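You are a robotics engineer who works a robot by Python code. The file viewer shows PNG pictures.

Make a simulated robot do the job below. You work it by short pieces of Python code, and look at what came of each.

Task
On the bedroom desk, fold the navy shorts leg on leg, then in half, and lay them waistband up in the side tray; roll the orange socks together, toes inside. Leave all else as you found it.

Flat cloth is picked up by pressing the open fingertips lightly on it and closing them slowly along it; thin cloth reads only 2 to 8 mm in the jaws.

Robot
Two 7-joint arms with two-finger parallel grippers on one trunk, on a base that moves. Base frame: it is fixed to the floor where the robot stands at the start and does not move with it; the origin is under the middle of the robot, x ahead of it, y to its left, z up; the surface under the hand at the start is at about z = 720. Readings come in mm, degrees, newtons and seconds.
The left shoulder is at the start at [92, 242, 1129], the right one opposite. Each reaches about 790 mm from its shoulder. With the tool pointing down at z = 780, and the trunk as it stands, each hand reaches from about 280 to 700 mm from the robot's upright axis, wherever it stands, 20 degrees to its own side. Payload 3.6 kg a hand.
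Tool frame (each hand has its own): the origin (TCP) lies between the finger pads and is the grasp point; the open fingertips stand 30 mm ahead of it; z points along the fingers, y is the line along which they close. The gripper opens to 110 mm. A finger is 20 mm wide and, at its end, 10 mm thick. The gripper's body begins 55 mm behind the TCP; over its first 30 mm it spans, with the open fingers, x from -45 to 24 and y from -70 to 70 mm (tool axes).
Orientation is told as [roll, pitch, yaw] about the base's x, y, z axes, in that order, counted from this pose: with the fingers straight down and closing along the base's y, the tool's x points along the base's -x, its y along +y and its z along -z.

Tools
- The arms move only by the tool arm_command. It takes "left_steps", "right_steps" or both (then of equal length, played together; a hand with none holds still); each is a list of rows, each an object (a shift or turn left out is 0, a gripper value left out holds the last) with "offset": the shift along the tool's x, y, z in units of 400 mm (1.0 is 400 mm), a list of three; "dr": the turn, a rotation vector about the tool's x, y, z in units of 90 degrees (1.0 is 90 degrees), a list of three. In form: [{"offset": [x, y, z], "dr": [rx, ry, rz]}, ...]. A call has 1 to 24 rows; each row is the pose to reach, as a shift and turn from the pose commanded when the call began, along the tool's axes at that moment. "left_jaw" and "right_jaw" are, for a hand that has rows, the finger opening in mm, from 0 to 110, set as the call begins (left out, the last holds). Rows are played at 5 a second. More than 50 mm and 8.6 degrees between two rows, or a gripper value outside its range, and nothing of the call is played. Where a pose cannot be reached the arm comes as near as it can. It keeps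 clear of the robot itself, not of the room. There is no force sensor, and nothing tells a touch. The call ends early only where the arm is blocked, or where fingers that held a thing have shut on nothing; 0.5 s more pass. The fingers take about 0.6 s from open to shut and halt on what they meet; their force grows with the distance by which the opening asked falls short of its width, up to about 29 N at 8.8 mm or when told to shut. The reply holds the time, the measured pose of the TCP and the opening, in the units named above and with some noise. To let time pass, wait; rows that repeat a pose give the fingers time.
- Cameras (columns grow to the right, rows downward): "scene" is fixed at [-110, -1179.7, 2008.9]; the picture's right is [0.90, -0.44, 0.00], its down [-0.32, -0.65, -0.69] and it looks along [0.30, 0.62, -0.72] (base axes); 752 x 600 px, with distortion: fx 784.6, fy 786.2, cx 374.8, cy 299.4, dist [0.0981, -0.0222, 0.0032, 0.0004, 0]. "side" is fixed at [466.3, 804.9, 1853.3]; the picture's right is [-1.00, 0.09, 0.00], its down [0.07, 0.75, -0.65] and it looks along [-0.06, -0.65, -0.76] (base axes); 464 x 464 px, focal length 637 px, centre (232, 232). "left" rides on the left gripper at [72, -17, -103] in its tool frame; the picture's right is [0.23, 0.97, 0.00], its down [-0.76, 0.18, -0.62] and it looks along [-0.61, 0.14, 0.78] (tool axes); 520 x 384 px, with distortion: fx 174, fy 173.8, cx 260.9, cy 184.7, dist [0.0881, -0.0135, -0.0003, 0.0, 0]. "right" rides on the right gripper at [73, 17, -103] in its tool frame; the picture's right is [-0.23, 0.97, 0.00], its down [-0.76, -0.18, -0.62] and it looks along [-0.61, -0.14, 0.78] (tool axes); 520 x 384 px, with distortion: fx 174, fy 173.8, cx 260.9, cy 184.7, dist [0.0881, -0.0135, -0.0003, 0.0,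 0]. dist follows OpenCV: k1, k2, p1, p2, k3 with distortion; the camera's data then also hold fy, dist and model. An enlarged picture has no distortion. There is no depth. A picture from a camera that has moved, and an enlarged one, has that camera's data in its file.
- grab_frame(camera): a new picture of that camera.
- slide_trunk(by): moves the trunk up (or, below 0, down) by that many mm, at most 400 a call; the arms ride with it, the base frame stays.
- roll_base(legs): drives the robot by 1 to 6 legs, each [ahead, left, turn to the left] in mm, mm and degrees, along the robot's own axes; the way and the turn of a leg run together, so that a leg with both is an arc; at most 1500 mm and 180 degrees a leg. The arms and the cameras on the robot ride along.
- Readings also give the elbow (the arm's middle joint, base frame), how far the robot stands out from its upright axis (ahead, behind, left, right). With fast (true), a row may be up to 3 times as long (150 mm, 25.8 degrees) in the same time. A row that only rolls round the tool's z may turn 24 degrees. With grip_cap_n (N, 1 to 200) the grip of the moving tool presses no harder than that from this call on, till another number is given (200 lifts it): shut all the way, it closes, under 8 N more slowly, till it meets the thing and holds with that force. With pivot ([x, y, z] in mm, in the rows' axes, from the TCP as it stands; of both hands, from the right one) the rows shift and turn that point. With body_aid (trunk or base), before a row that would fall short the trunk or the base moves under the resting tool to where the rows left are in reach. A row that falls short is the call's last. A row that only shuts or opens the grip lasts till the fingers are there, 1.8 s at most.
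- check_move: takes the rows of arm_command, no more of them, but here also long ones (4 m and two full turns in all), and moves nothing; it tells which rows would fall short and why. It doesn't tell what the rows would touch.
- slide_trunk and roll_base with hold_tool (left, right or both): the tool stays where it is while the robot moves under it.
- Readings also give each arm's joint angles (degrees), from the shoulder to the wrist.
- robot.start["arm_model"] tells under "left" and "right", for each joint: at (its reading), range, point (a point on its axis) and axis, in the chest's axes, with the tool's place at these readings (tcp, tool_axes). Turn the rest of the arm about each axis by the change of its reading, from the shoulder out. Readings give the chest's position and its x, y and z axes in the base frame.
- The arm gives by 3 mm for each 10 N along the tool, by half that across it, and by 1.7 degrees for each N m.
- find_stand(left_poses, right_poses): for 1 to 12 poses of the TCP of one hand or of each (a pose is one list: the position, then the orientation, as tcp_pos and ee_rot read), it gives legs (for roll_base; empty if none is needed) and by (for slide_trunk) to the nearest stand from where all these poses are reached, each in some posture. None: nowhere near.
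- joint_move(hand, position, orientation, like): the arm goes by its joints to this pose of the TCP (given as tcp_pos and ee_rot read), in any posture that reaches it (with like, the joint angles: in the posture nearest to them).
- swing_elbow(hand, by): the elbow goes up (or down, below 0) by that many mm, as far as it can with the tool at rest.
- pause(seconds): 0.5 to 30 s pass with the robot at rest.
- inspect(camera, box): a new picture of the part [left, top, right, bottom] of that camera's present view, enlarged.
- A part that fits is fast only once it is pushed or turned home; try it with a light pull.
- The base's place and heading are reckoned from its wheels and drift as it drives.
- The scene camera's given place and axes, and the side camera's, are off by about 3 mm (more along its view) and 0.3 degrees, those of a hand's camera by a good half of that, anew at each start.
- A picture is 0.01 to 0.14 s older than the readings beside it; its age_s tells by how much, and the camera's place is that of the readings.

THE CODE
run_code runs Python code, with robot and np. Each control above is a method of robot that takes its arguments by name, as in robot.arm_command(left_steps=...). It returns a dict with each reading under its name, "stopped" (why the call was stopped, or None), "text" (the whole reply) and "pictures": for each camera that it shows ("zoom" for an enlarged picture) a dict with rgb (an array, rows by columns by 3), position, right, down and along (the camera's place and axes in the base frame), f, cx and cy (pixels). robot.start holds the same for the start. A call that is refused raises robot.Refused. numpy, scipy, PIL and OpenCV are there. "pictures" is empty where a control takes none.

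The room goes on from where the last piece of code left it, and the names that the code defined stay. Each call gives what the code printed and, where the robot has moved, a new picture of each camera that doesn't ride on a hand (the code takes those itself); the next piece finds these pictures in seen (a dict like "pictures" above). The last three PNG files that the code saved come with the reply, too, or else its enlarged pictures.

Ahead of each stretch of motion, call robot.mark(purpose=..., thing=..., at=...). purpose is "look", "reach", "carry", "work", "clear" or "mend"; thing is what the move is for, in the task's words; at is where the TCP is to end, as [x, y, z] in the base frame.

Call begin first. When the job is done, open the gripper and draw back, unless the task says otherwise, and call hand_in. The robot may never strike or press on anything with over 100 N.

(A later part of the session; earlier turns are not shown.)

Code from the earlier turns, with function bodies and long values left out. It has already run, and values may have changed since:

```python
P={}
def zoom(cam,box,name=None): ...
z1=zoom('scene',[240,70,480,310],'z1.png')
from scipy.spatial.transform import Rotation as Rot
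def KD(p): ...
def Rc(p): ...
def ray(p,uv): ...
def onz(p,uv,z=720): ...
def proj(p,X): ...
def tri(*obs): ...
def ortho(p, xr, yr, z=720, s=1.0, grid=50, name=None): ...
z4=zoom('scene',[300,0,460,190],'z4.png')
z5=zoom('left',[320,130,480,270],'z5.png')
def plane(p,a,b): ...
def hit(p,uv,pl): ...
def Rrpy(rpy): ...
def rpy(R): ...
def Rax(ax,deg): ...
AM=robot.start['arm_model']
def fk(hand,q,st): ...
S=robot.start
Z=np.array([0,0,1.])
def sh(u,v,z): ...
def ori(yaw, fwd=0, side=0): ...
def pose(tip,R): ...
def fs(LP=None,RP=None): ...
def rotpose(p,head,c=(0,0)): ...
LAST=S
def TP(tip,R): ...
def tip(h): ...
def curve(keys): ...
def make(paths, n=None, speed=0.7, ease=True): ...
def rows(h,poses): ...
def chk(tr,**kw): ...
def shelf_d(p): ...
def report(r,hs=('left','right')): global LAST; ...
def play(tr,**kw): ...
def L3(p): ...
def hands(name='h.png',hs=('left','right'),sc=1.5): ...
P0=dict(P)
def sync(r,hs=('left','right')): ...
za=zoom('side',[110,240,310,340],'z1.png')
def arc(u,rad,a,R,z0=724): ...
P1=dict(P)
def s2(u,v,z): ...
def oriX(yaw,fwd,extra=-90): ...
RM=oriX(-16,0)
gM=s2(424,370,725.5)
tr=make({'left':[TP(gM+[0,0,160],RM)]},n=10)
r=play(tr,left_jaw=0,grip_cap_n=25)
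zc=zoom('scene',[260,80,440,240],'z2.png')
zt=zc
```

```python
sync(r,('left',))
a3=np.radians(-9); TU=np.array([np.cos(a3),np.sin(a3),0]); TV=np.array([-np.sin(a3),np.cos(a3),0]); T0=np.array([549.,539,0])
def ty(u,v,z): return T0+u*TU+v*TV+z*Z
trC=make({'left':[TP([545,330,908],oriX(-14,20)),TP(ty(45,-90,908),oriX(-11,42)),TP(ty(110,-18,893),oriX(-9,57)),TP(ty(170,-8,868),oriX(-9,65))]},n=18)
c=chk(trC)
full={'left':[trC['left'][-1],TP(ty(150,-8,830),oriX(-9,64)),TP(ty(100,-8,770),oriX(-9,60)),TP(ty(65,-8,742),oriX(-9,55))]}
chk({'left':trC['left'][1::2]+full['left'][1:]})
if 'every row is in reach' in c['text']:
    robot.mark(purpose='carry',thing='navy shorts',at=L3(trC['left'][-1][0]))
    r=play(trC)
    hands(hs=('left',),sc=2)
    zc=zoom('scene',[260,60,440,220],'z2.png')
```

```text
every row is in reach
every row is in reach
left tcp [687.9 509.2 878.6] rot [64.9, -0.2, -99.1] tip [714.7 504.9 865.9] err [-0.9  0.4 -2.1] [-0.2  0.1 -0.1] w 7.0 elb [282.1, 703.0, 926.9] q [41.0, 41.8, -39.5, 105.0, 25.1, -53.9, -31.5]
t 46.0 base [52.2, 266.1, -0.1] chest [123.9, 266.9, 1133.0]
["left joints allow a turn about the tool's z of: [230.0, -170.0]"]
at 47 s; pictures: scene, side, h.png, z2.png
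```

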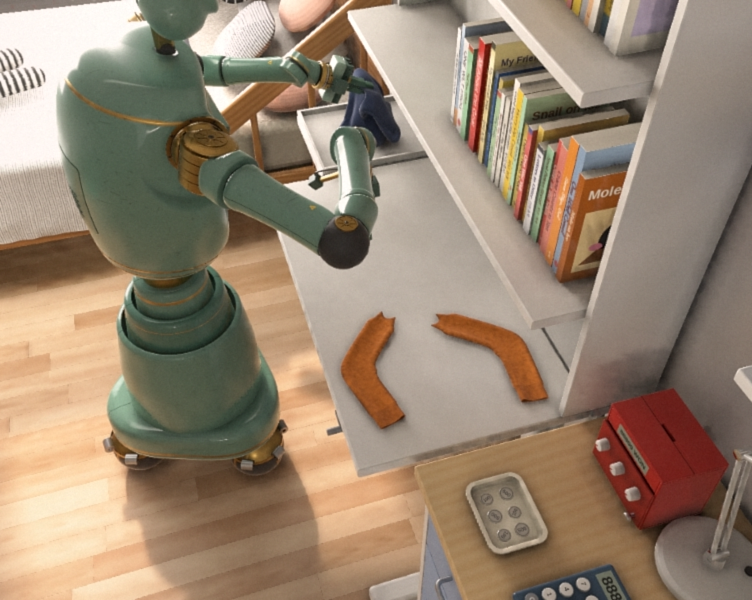

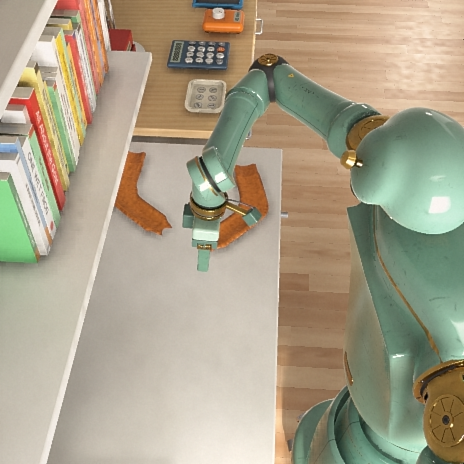

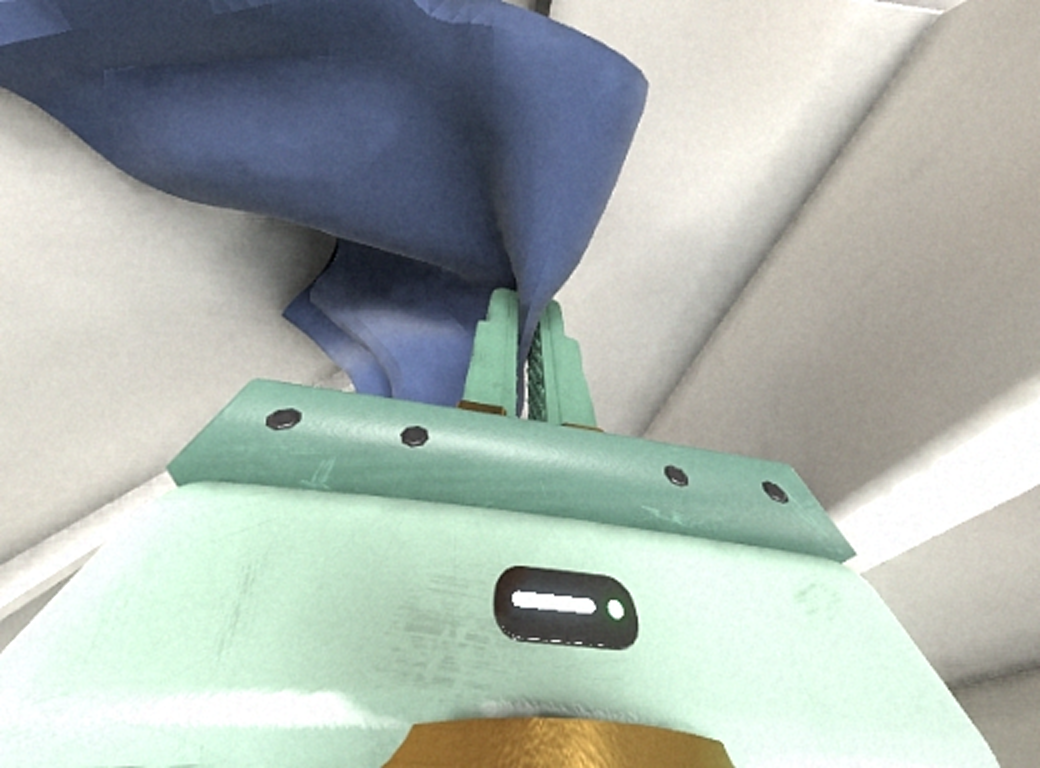

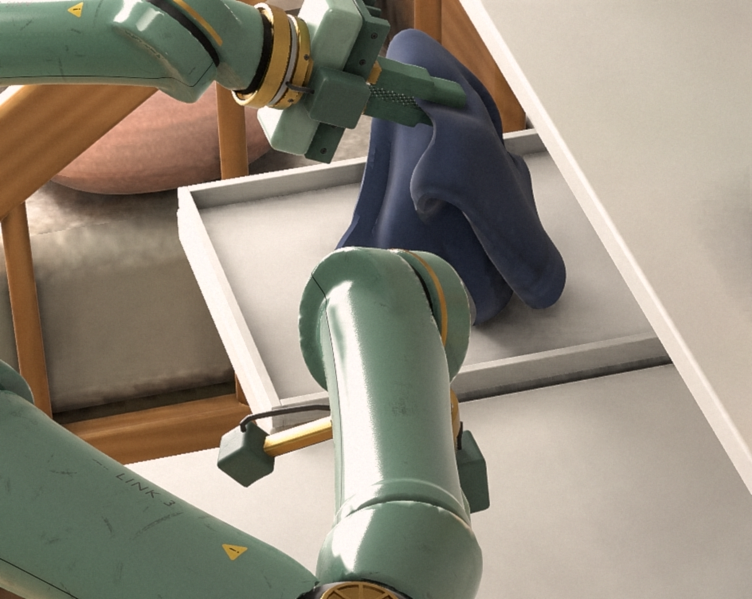

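```python
zc=zoom('scene',[320,55,420,165],'z2.png')
hands(hs=('left',),sc=2)
Lp=P['left']
print('inner hem corner', [onz(Lp,(284/2,313/2),z).round() for z in (720,740,760)])
for z in (720,740,760): print(z,onz(zt,(0,0),z).round() if 0 else '', onz(seen['scene'],(340,120),z).round(), onz(seen['scene'],(393,143),z).round(), onz(seen['scene'],(380,147),z).round())
```

```text
inner hem corner [array([703., 437., 720.]), array([692., 454., 740.]), array([681., 471., 760.])]
720  [652. 614. 720.] [739. 446. 720.] [698. 445. 720.]
740  [640. 586. 740.] [726. 421. 740.] [686. 420. 740.]
760  [629. 558. 760.] [713. 396. 760.] [673. 395. 760.]
at 47 s; pictures: z2.png, h.png
```

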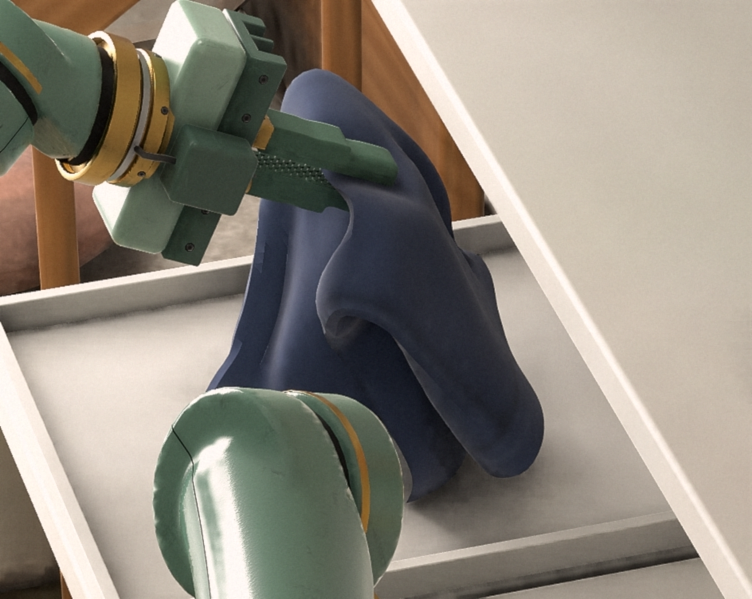

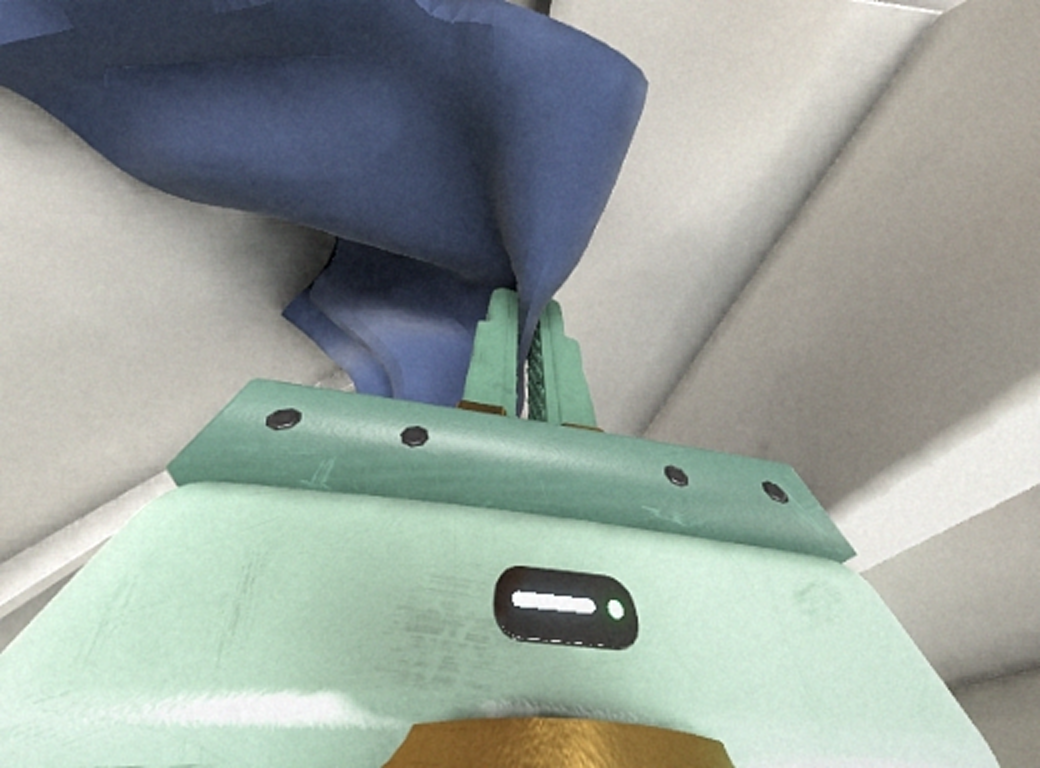

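```python
def toT(p): d=np.asarray(p)-T0; return np.array([d@TU,d@TV,p[2]]).round()
for z in (714,738): print(z,toT(onz(Lp,(268,3),z)),toT(onz(Lp,(275,5),z)))
zl=zoom('left',[220,0,520,220],'z1.png')
ortho(P1['right'],(500,1100),(150,750),z=730,s=1.3,name='o.png')
trD=make({'left':[TP(ty(230,-4,868),oriX(-9,69)),TP(ty(268,-2,858),oriX(-9,70))]},n=6)
chk(trD)
```

```text
714 [459. 111. 714.] [491. 115. 714.]
738 [407. 106. 738.] [436. 109. 738.]
every row is in reach
at 47 s; pictures: scene, side, z1.png, o.png
```

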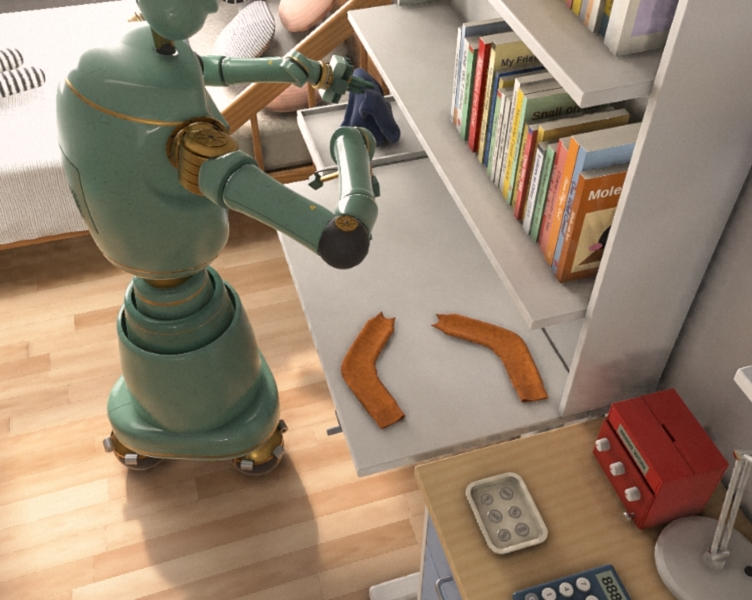

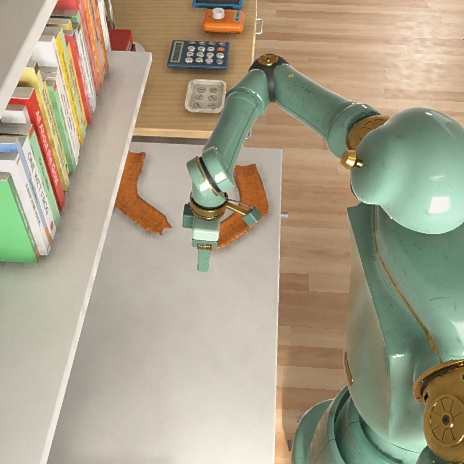

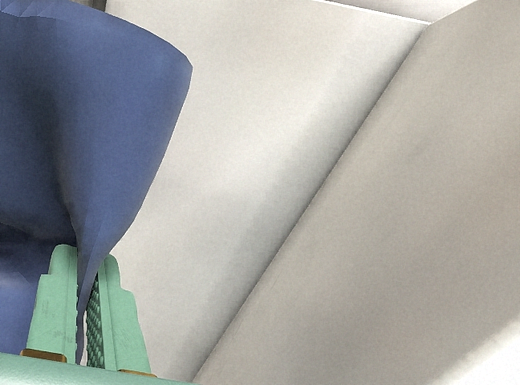

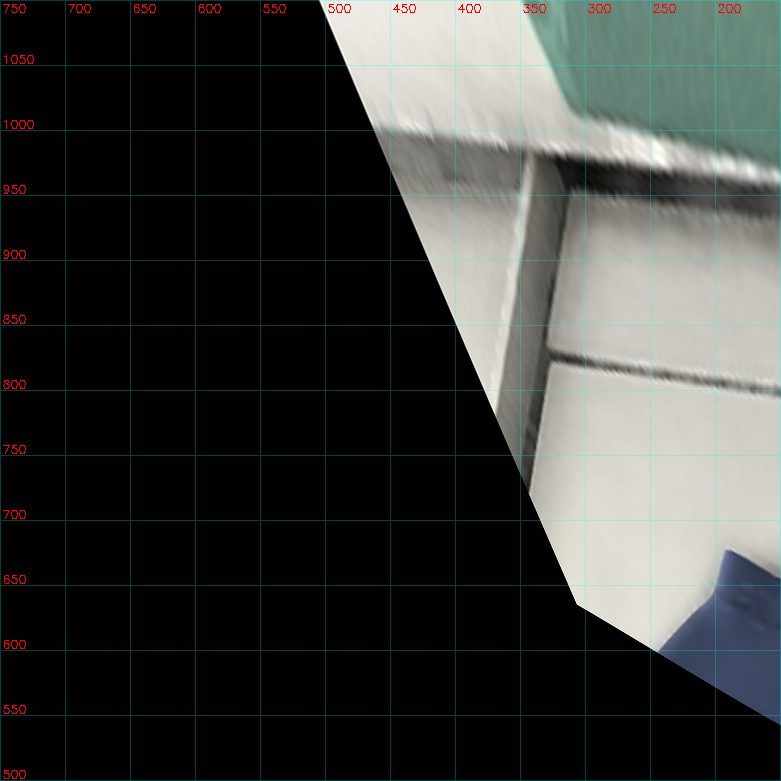

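```python
trD=make({'left':[TP(ty(225,-4,870),oriX(-9,68)),TP(ty(265,-2,860),oriX(-9,70)),TP(ty(262,-2,840),oriX(-9,69)),TP(ty(215,-4,818),oriX(-9,67)),TP(ty(135,-7,785),oriX(-9,62))]},n=16)
c=chk(trD)
if 'every row is in reach' in c['text']:
    robot.mark(purpose='carry',thing='navy shorts',at=L3(trD['left'][-1][0]))
    r=play(trD)
    hands(hs=('left',),sc=2)
    zc=zoom('scene',[295,70,425,180],'z2.png')
```

```text
every row is in reach
left tcp [654.1 515.1 797.2] rot [62.3, 0.0, -99.1] tip [680.3 510.9 783.3] err [-1.  -0.  -1.9] [-0.  -0.3 -0.1] w 7.0 elb [243.8, 698.1, 901.0] q [30.2, 40.6, -38.4, 102.0, 14.4, -45.6, -31.1]
t 50.9 base [52.2, 266.1, -0.1] chest [123.6, 266.9, 1133.0]
["left joints allow a turn about the tool's z of: [230.0, -160.0]"]
at 51 s; pictures: scene, side, h.png, z2.png
```

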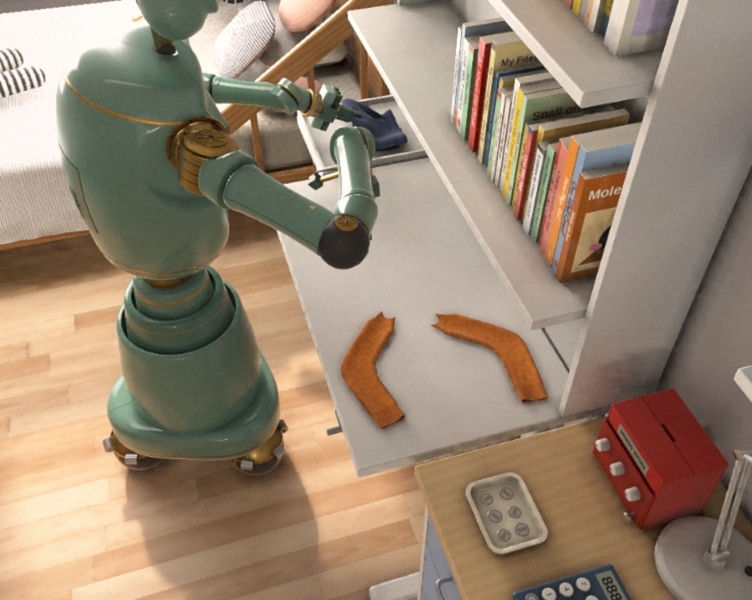

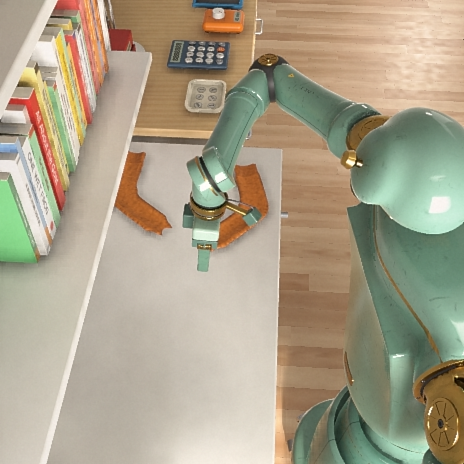

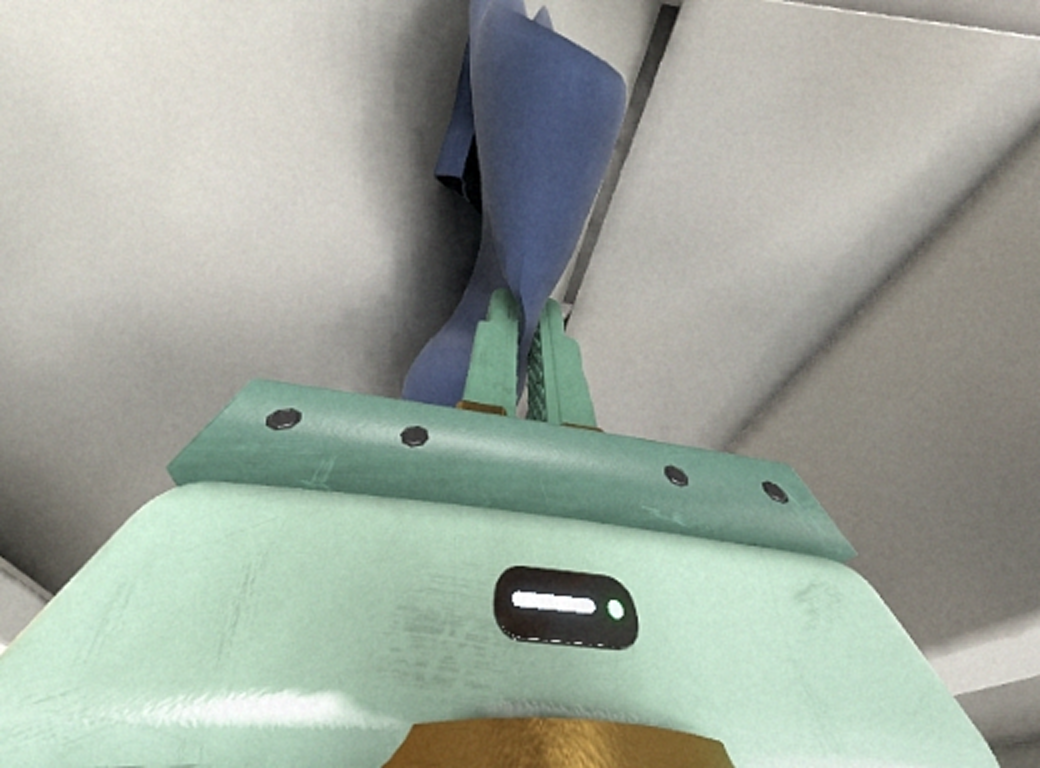

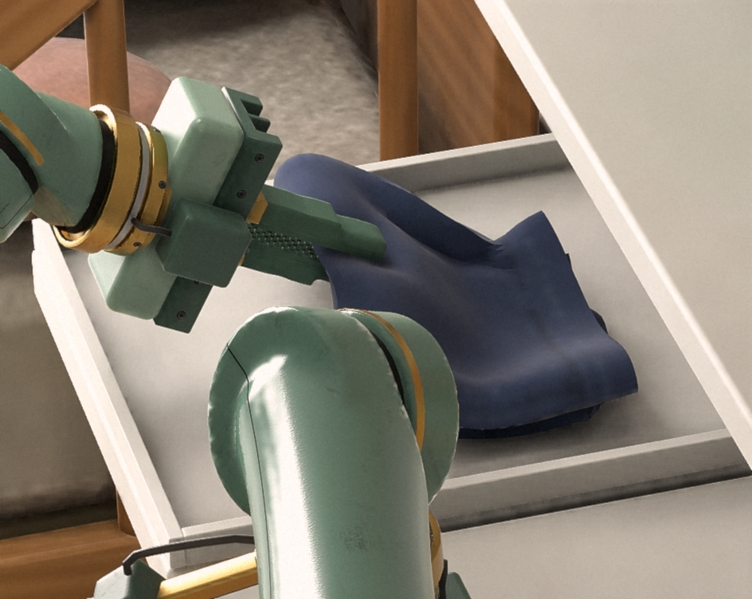

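```python
Lp=P['left']
zl=zoom('left',[170,0,330,130],'z1.png')
for uv in [(218,89),(234,25),(240,105),(272,3),(313,42),(203,195)]:
    print(uv,[toT(onz(Lp,uv,z)) for z in (716,730,750)])
print(toT(Lp['position']))
for uv in [(541,211),(637,391),(600,410),(605,320),(310,155)]:
    print(uv,[toT(onz(zc,uv,z)+[14,2,0]) for z in (720,740,780)])
```

```text
(218, 89) [array([160.,  23., 716.]), array([141.,  28., 730.]), array([115.,  35., 750.])]
(234, 25) [array([177.,  68., 716.]), array([156.,  68., 730.]), array([127.,  67., 750.])]
(240, 105) [array([203.,   4., 716.]), array([179.,  11., 730.]), array([145.,  22., 750.])]
(272, 3) [array([238.,  93., 716.]), array([210.,  89., 730.]), array([170.,  84., 750.])]
(313, 42) [array([431.,  82., 716.]), array([379.,  80., 730.]), array([305.,  77., 750.])]
(203, 195) [array([ 143., -103.,  716.]), array([127., -82., 730.]), array([103., -53., 750.])]
[  9.  65. 830.]
(541, 211) [array([259., 106., 720.]), array([250.,  76., 740.]), array([230.,  17., 780.])]
(637, 391) [array([256., -66., 720.]), array([246., -92., 740.]), array([ 227., -146.,  780.])]
(600, 410) [array([233., -76., 720.]), array([ 223., -102.,  740.]), array([ 205., -156.,  780.])]
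(605, 320) [array([260.,  -1., 720.]), array([250., -29., 740.]), array([231., -85., 780.])]
(310, 155) [array([156., 195., 720.]), array([148., 164., 740.]), array([131., 102., 780.])]
at 51 s; pictures: z1.png
```

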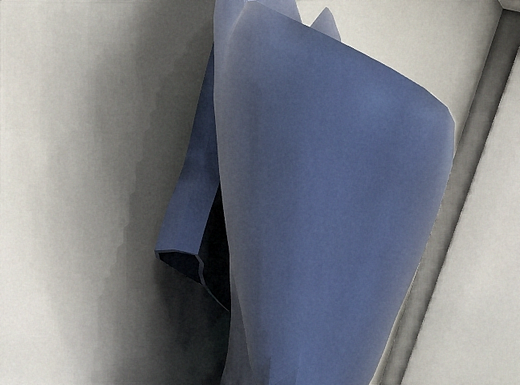

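```python
Rr=Rax(TU,16)@oriX(-6,62)
trE=make({'left':[TP(ty(100,-22,788),Rax(TU,10)@oriX(-8,62)),TP(ty(52,-32,782),Rr)]},n=9)
c=chk(trE)
if 'every row is in reach' in c['text']:
    robot.mark(purpose='carry',thing='navy shorts',at=L3(trE['left'][-1][0]))
    r=play(trE)
    hands(hs=('left',),sc=2)
    zc=zoom('scene',[295,70,425,180],'z2.png')
```

```text
every row is in reach
left tcp [567.3 498.  794. ] rot [62.9, 15.6, -95.6] tip [594.2 499.1 780.8] err [-1.1 -0.2 -1.2] [-0.4 -0.   0.3] w 7.0 elb [184.2, 688.0, 876.0] q [15.7, 38.3, -37.5, 118.5, -3.2, -65.9, -26.3]
t 53.5 base [52.2, 266.1, -0.1] chest [123.6, 266.9, 1133.0]
["left joints allow a turn about the tool's z of: [230.0, -120.0]"]
at 54 s; pictures: scene, side, h.png, z2.png
```

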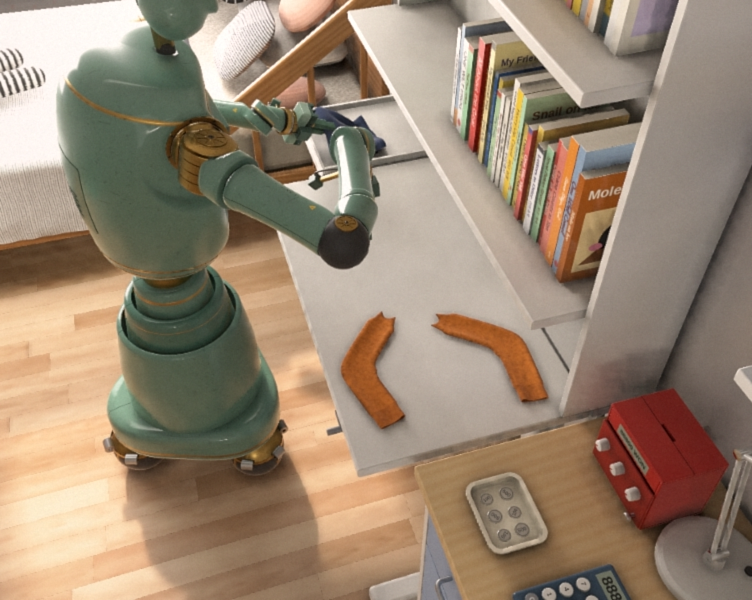

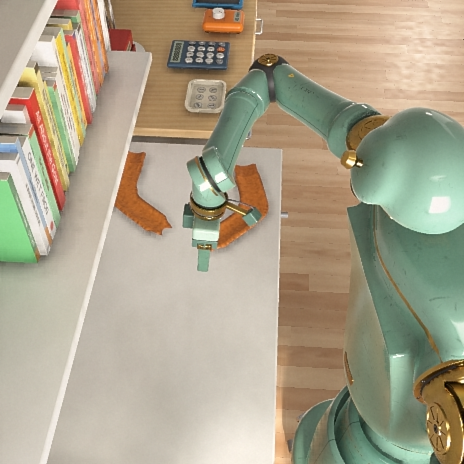

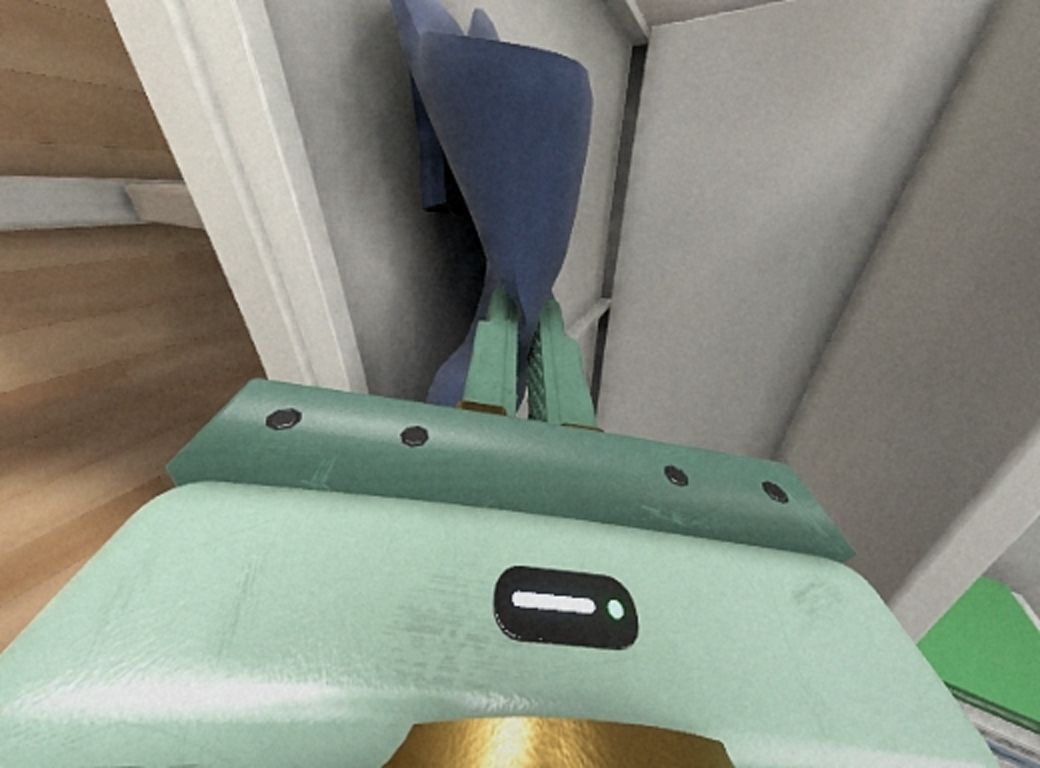

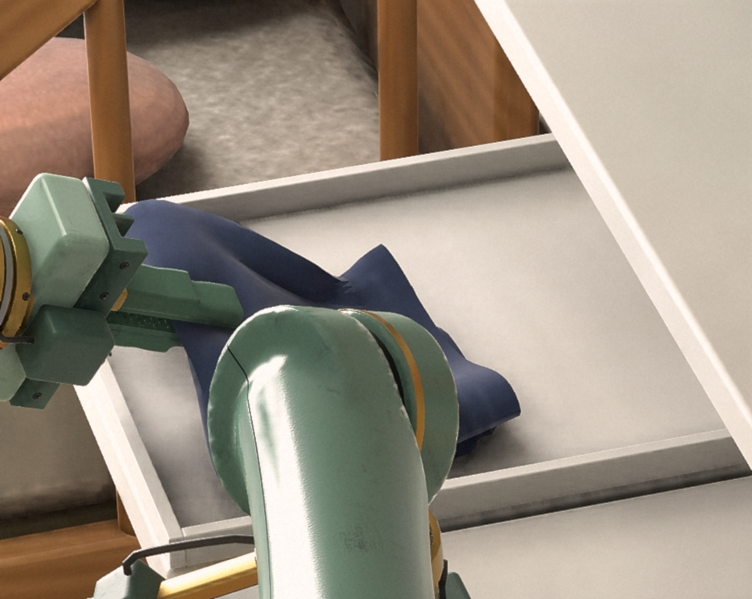

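```python
Lp=P['left']
print('corner',toT(onz(Lp,(213,105),716)))
print('board end top',tri((P0['scene'],(213,122)),(P0['left'],(515,156))))
print('post top',tri((z4,(165,215)),(P0['left'],(500,186))))
for z in (600,700,800,900): print(z,onz(P0['scene'],(213,122),z).round(),onz(P0['scene'],(345,0),z).round(),onz(P0['left'],(515,156),z).round())
def RT(roll,fwd,yaw=-9): return Rax(TU,roll)@oriX(yaw,fwd)
trF=make({'left':[TP(ty(95,-20,845),RT(16,62)),TP(ty(150,30,880),RT(15,66)),TP(ty(215,105,876),RT(12,68)),TP(ty(235,135,868),RT(10,68))]},n=14)
c=chk({'left':trF['left']+[TP(ty(200,135,825),RT(6,64)),TP(ty(105,130,770),RT(0,56)),TP(ty(80,60,762),RT(0,55)),TP(ty(65,-8,745),RT(0,55))]})
```

```text
corner [ 75.   2. 716.]
board end top (array([ 598.8, 2035.2, -135.3]), [8.7, 8.7])
post top (array([ 228.7, -272.9, 1360.9]), [78.1, 78.1])
600 [360. 942. 600.] [1071. 1505.  600.] [419. 843. 600.]
700 [326. 791. 700.] [ 987. 1314.  700.] [395. 682. 700.]
800 [293. 641. 800.] [ 903. 1124.  800.] [372. 522. 800.]
900 [260. 490. 900.] [820. 933. 900.] [348. 362. 900.]
every row is in reach
at 54 s; pictures: scene, side
```

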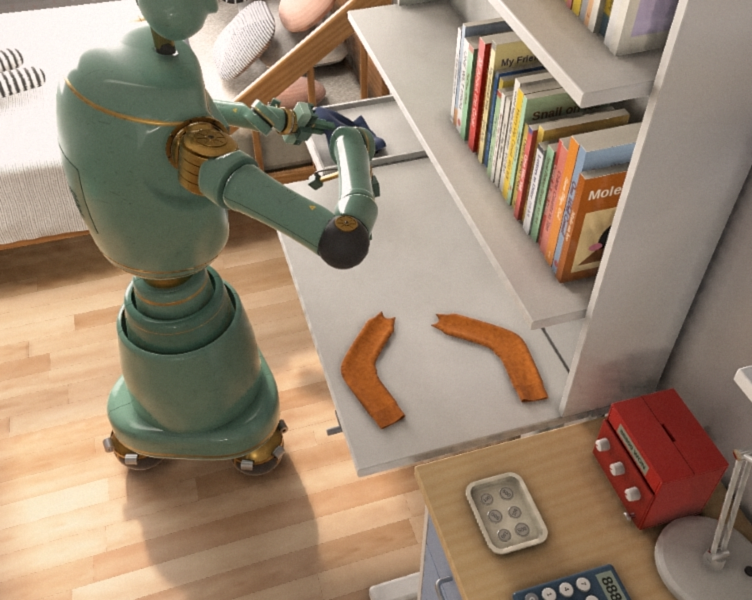

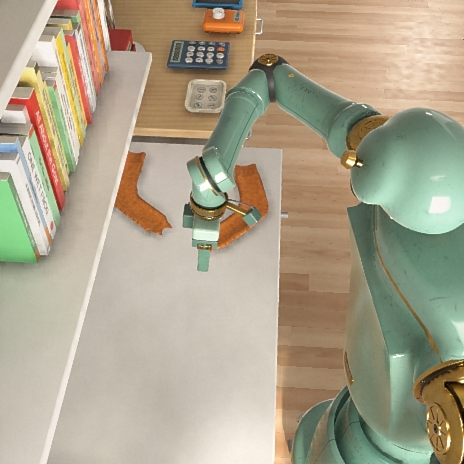

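```python
def camfrom(pos,rot,side='left'):
    R=Rrpy(rot); ref=P0['left']; Rs=Rrpy(S['left_ee_rot'])
    c=dict(ref); c['position']=np.array(pos)+R@Rs.T@(ref['position']-np.array(S['left_tcp_pos']))
    for k in ('right','down','along'): c[k]=R@Rs.T@ref[k]
    return c
cx_=camfrom([414.2,346.2,786.7],[16,-0.1,-15.1])
X,res=tri((cx_,(490,59)),(P0['left'],(511,157)),(P0['scene'],(228,134)))
print('rail end',X,res)
if X[1]>880:
    robot.mark(purpose='mend',thing='navy shorts (turned-under corner)',at=L3(trF['left'][-1][0]))
    r=play(trF)
    hands(hs=('left',),sc=2)
    zc=zoom('scene',[310,30,440,160],'z2.png')
```

```text
rail end [ 467.5 1175.5  390. ] [9.8, 9.0, 13.1]
left tcp [773.7 638.8 877.4] rot [68.1, 9.8, -98.8] tip [801.5 636.4 866.4] err [-0.7  0.8 -1.7] [-0.2 -0.1  0.2] w 7.0 elb [315.0, 717.0, 970.8] q [54.0, 45.5, -45.0, 75.5, 34.2, -27.1, -60.3]
t 56.9 base [52.2, 266.1, -0.1] chest [123.8, 267.0, 1133.0]
["left joints allow a turn about the tool's z of: [230.0, -360.0]"]
at 58 s; pictures: scene, side, h.png, z2.png
```

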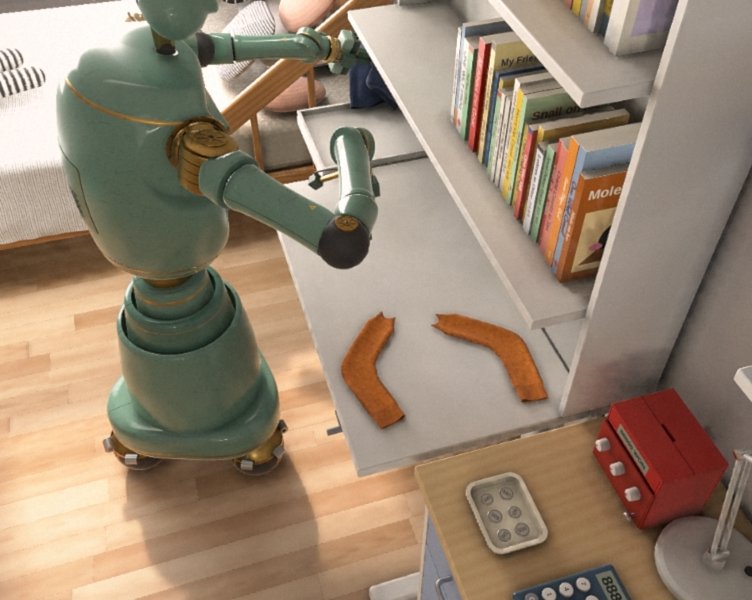

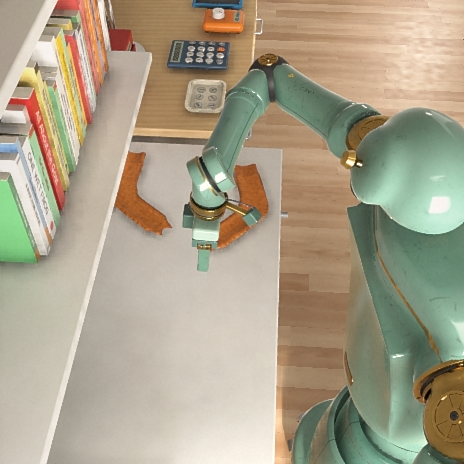

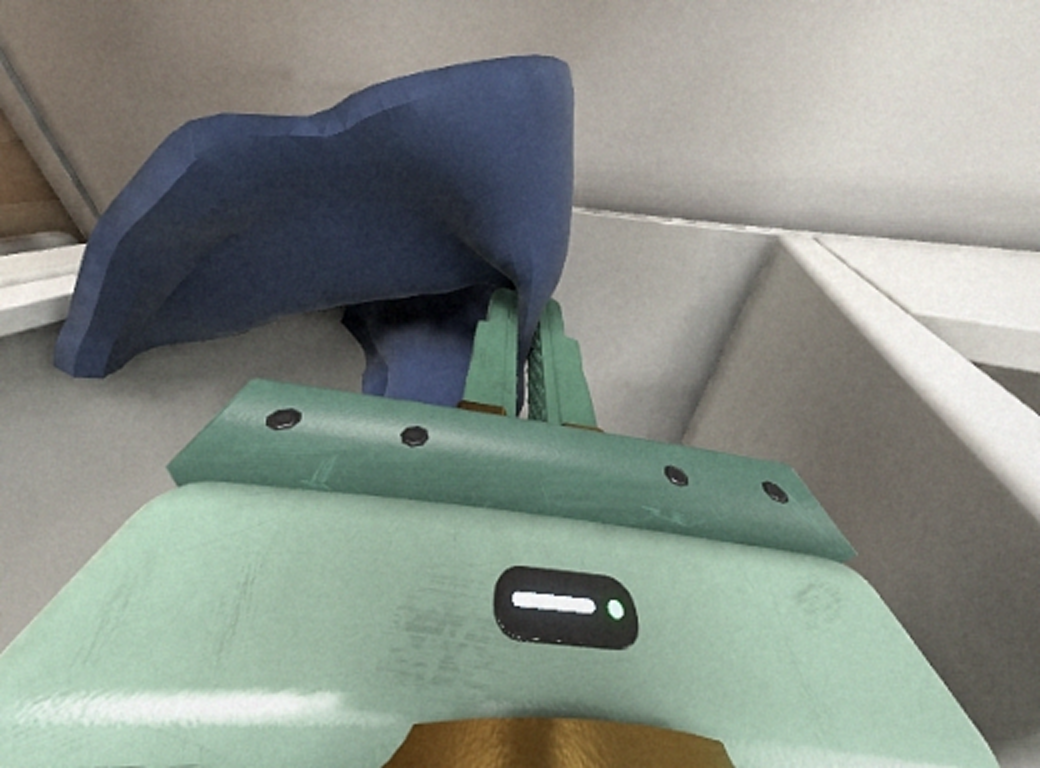

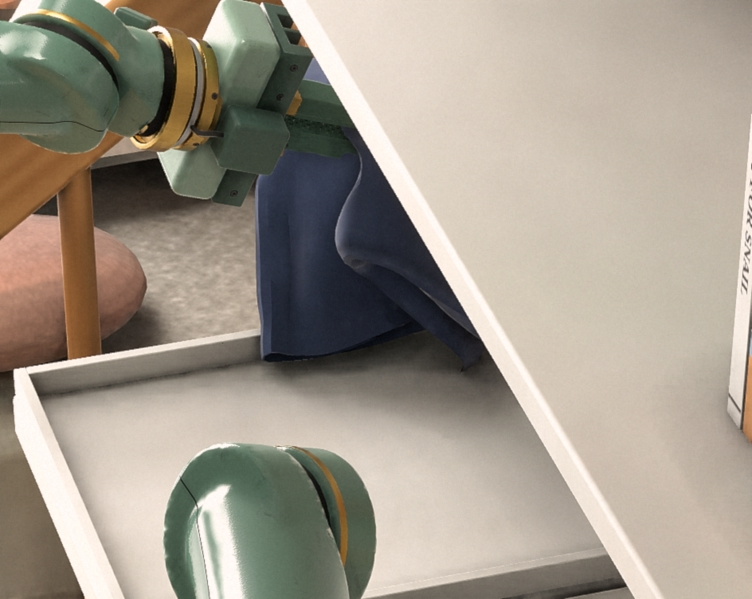

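```python
Lp=P['left']
def corr(z):
    c=dict(z); c['position']=np.array(z['position'])+[14,2,0]; return c
X,res=tri((Lp,(40,187)),(corr(zc),(268,360))); print(toT(X),res)
X,res=tri((Lp,(171,160)),(corr(zc),(465,368))); print(toT(X),res)
print('rim in left cam',[toT(onz(Lp,uv,738)) for uv in [(0,139),(38,128),(0,150),(35,143)]], toT(onz(Lp,(0,168),714)))
zl=zoom('left',[0,80,200,220],'z1.png')
```

```text
[148. 115. 738.] [2.3, 2.3]
[265.  84. 728.] [0.1, 0.1]
rim in left cam [array([150., 149., 738.]), array([167., 151., 738.]), array([147., 143., 738.]), array([161., 143., 738.])] [148. 124. 714.]
at 58 s; pictures: z1.png
```

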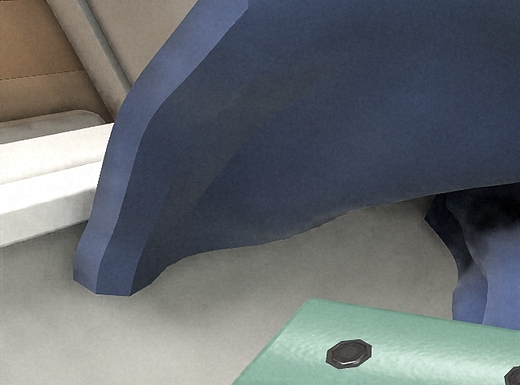

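```python
keysG=[TP(ty(190,190,882),RT(8,66,6)),TP(ty(150,240,868),RT(3,63,36)),TP(ty(132,258,830),oriX(64,61)),TP(ty(130,252,803),oriX(81,60))]
keysH=[TP(ty(132,200,785),oriX(81,60)),TP(ty(136,120,770),oriX(81,59)),TP(ty(140,30,755),oriX(81,57)),TP(ty(140,-45,744),oriX(81,55))]
trG=make({'left':keysG},n=16)
c=chk({'left':trG['left']+keysH})
from scipy.optimize import least_squares
def ik(hand,pose,q0,st,w=0.02):
    lo,hi=np.array(AM[hand]['range']).T
    def f(q):
        _,t,R=fk(hand,q,st)
        return np.r_[t-pose[0],200*Rot.from_matrix(R@pose[1].T).as_rotvec(),w*(q-q0)]
    s=least_squares(f,np.clip(q0,lo+1,hi-1),bounds=(lo,hi)); return s.x,np.linalg.norm(s.fun[:6])
def sim(hand,poses,st=None,every=1):
    st=st or LAST; q=np.array(st[hand+'_joint angles'],float)
    for i,p in enumerate(poses):
        q,e=ik(hand,p,q,st); pts,_,_=fk(hand,q,st)
        if i%every==0 or i==len(poses)-1: print(i,q.round(),'e',round(e,1),'elb',pts[3].round(),'wr',pts[5].round(),'shelf',round(shelf_d(pts[5])))
sim('left',trG['left']+keysH,every=2)
```

```text
left hand would fall short: row 20 (row 20: the arm is stretched; short by 29.0 mm and 1.0 degrees; the last pose is in reach with the trunk moved by -100.0 mm; with body_aid the robot looks for a place from which the rows are in reach)
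0 [ 51.  46. -41.  79.  31. -31. -55.] e 0.0 elb [306. 721. 967.] wr [588. 658. 954.] shelf 121
2 [ 44.  47. -31.  85.  24. -42. -43.] e 0.0 elb [284. 727. 954.] wr [567. 665. 963.] shelf 143
4 [ 40.  43. -24.  88.  17. -54. -32.] e 0.0 elb [278. 715. 936.] wr [560. 657. 964.] shelf 148
6 [ 39.  37. -19.  87.  11. -67. -21.] e 0.0 elb [284. 691. 917.] wr [566. 642. 962.] shelf 140
8 [ 41.  30. -16.  83.   5. -78. -12.] e 0.0 elb [304. 657. 905.] wr [587. 623. 957.] shelf 117
10 [ 46.  23. -14.  73.  -3. -86.  -1.] e 0.0 elb [329. 623. 905.] wr [615. 608. 945.] shelf 87
12 [ 51.  17. -12.  61.  -9. -91.  10.] e 0.0 elb [357. 594. 917.] wr [646. 596. 932.] shelf 54
14 [ 59.  13. -12.  44. -14. -94.  21.] e 0.0 elb [387. 571. 943.] wr [675. 584. 918.] shelf 23
16 [ 61.   6. -12.  37. -17. -99.  31.] e 0.0 elb [396. 534. 947.] wr [681. 528. 895.] shelf 9
18 [  62.  -12.  -11.   27.  -20. -109.   48.] e 0.0 elb [396. 439. 959.] wr [663. 364. 875.] shelf 1
19 [  69.  -20.  -10.   11.  -20. -107.   58.] e 5.4 elb [404. 399. 996.] wr [646. 297. 873.] shelf 8
at 58 s; pictures: scene, side
```

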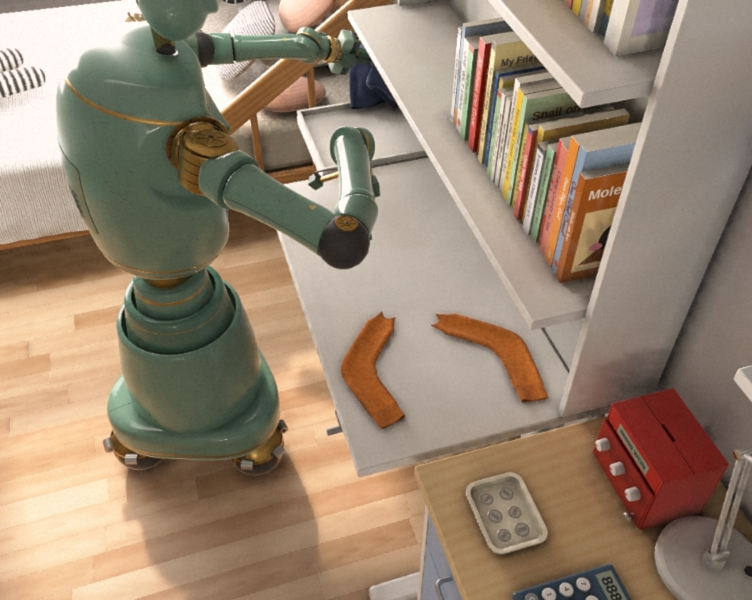

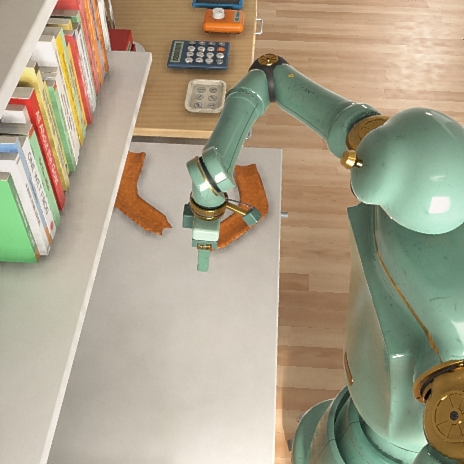

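```python
keysG=[TP(ty(190,190,882),RT(8,66,6)),TP(ty(150,240,868),RT(3,63,36)),TP(ty(132,258,830),oriX(62,61)),TP(ty(126,252,803),oriX(77,60))]
keysH=[TP(ty(126,200,785),oriX(78,60)),TP(ty(126,120,770),oriX(78,58)),TP(ty(126,40,755),oriX(78,55)),TP(ty(125,-28,742),oriX(77,52))]
trG=make({'left':keysG},n=15)
e=keysH[-1]
c=chk({'left':trG['left']+keysH+[(e[0]-45*e[1][:,2],e[1])]})
if 'every row is in reach' in c['text']:
    robot.mark(purpose='mend',thing='navy shorts (turned-under corner)',at=L3(trG['left'][-1][0]))
    r=play(trG)
    hands(hs=('left',),sc=2)
    zc=zoom('scene',[290,30,430,160],'z2.png')
```

```text
every row is in reach
left tcp [705.5 742.5 815.9] rot [59.9, -0.2, -12.7] tip [711.3 767.8 800.9] err [-1.5 -0.4 -2.1] [-0.1 -0.2  0.3] w 7.0 elb [380.0, 567.0, 933.1] q [56.6, 11.5, -8.6, 46.9, -16.6, -93.4, 19.6]
t 61.7 base [52.2, 266.1, -0.1] chest [123.8, 266.8, 1133.0]
["left joints allow a turn about the tool's z of: [220.0, -170.0]"]
at 63 s; pictures: scene, side, h.png, z2.png
```

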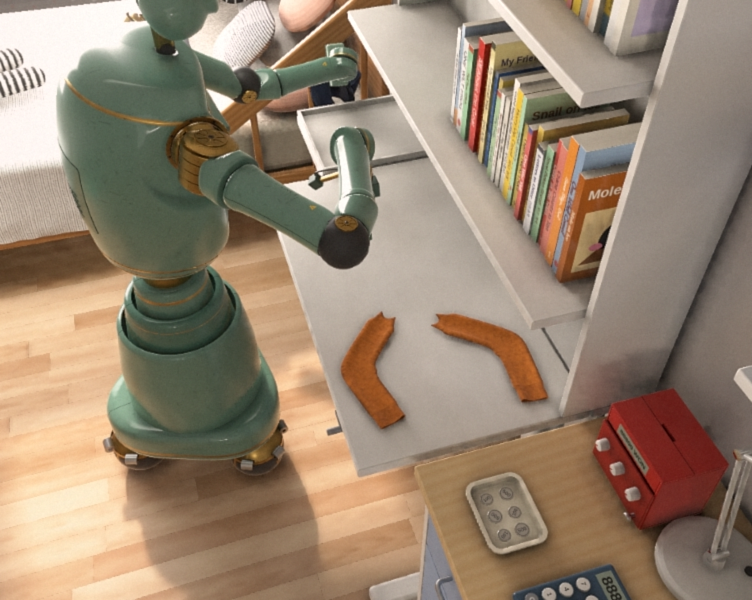

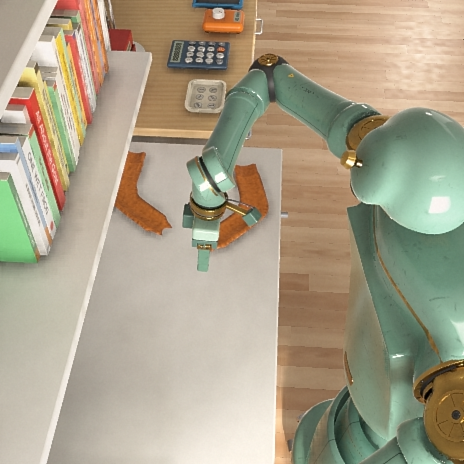

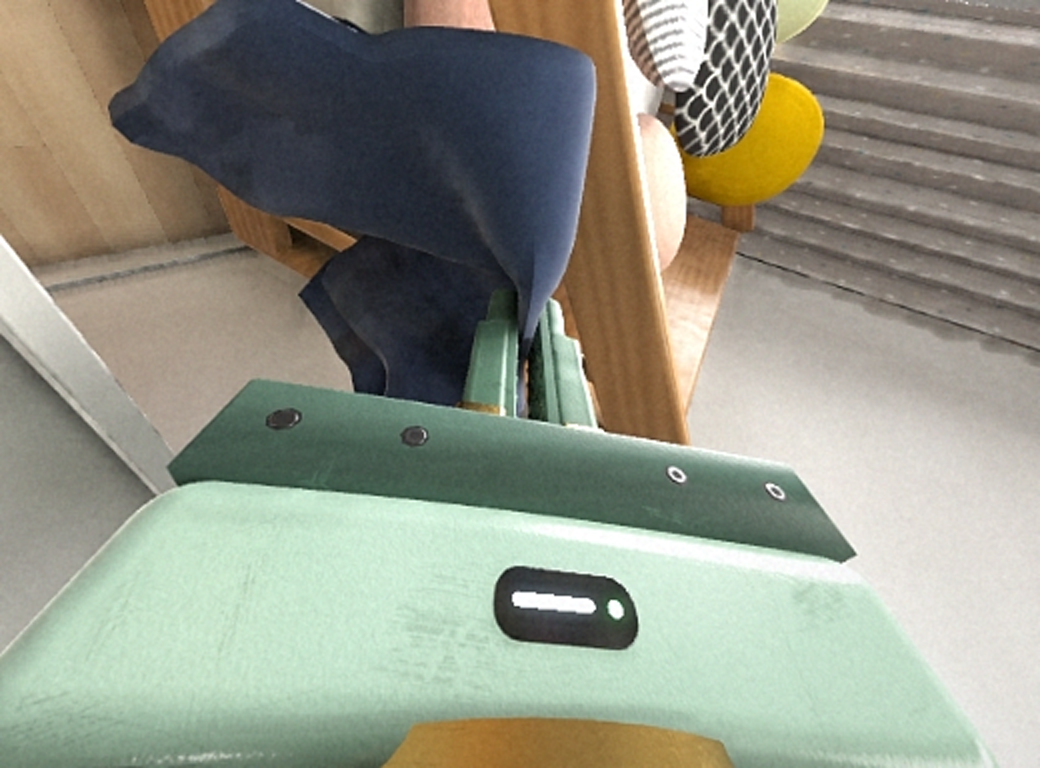

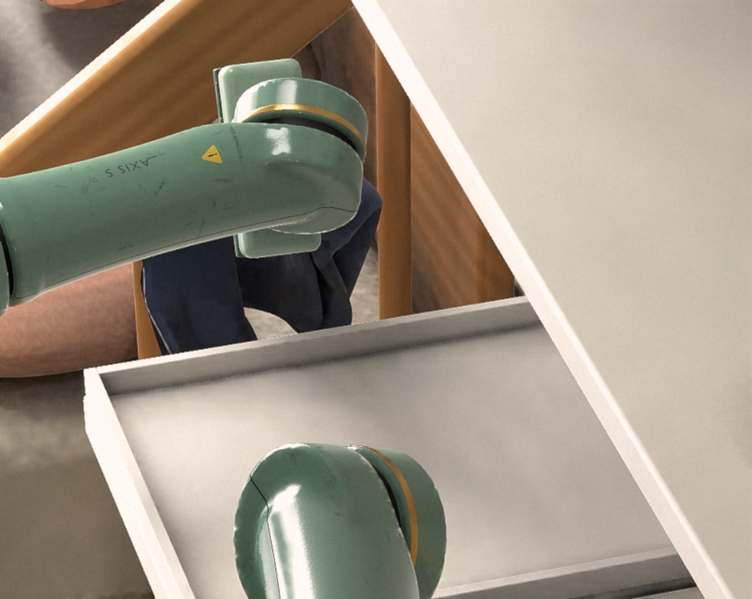

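```python
keysH=[TP(ty(128,200,786),oriX(78,60)),TP(ty(129,120,772),oriX(78,58)),TP(ty(129,40,759),oriX(78,53)),TP(ty(128,-26,747),oriX(78,48))]
trH=make({'left':keysH},n=15)
c=chk(trH)
if 'every row is in reach' in c['text']:
    robot.mark(purpose='carry',thing='navy shorts',at=L3(trH['left'][-1][0]))
    r=play(trH)
    hands(hs=('left',),sc=2)
    zc=zoom('scene',[290,70,430,190],'z2.png')
```

```text
every row is in reach
left tcp [665.7 470.9 766.7] rot [47.6, -0.3, -11.8] tip [670.3 492.6 746.5] err [-1.  -0.6 -0.4] [-0.5 -0.2  0.2] w 7.0 elb [359.1, 411.0, 924.0] q [52.4, -17.9, -3.3, 47.0, -22.4, -111.8, 38.6]
t 67.4 base [52.2, 266.1, -0.1] chest [123.5, 266.8, 1133.0]
["left joints allow a turn about the tool's z of: [240.0, -140.0]"]
at 68 s; pictures: scene, side, h.png, z2.png
```

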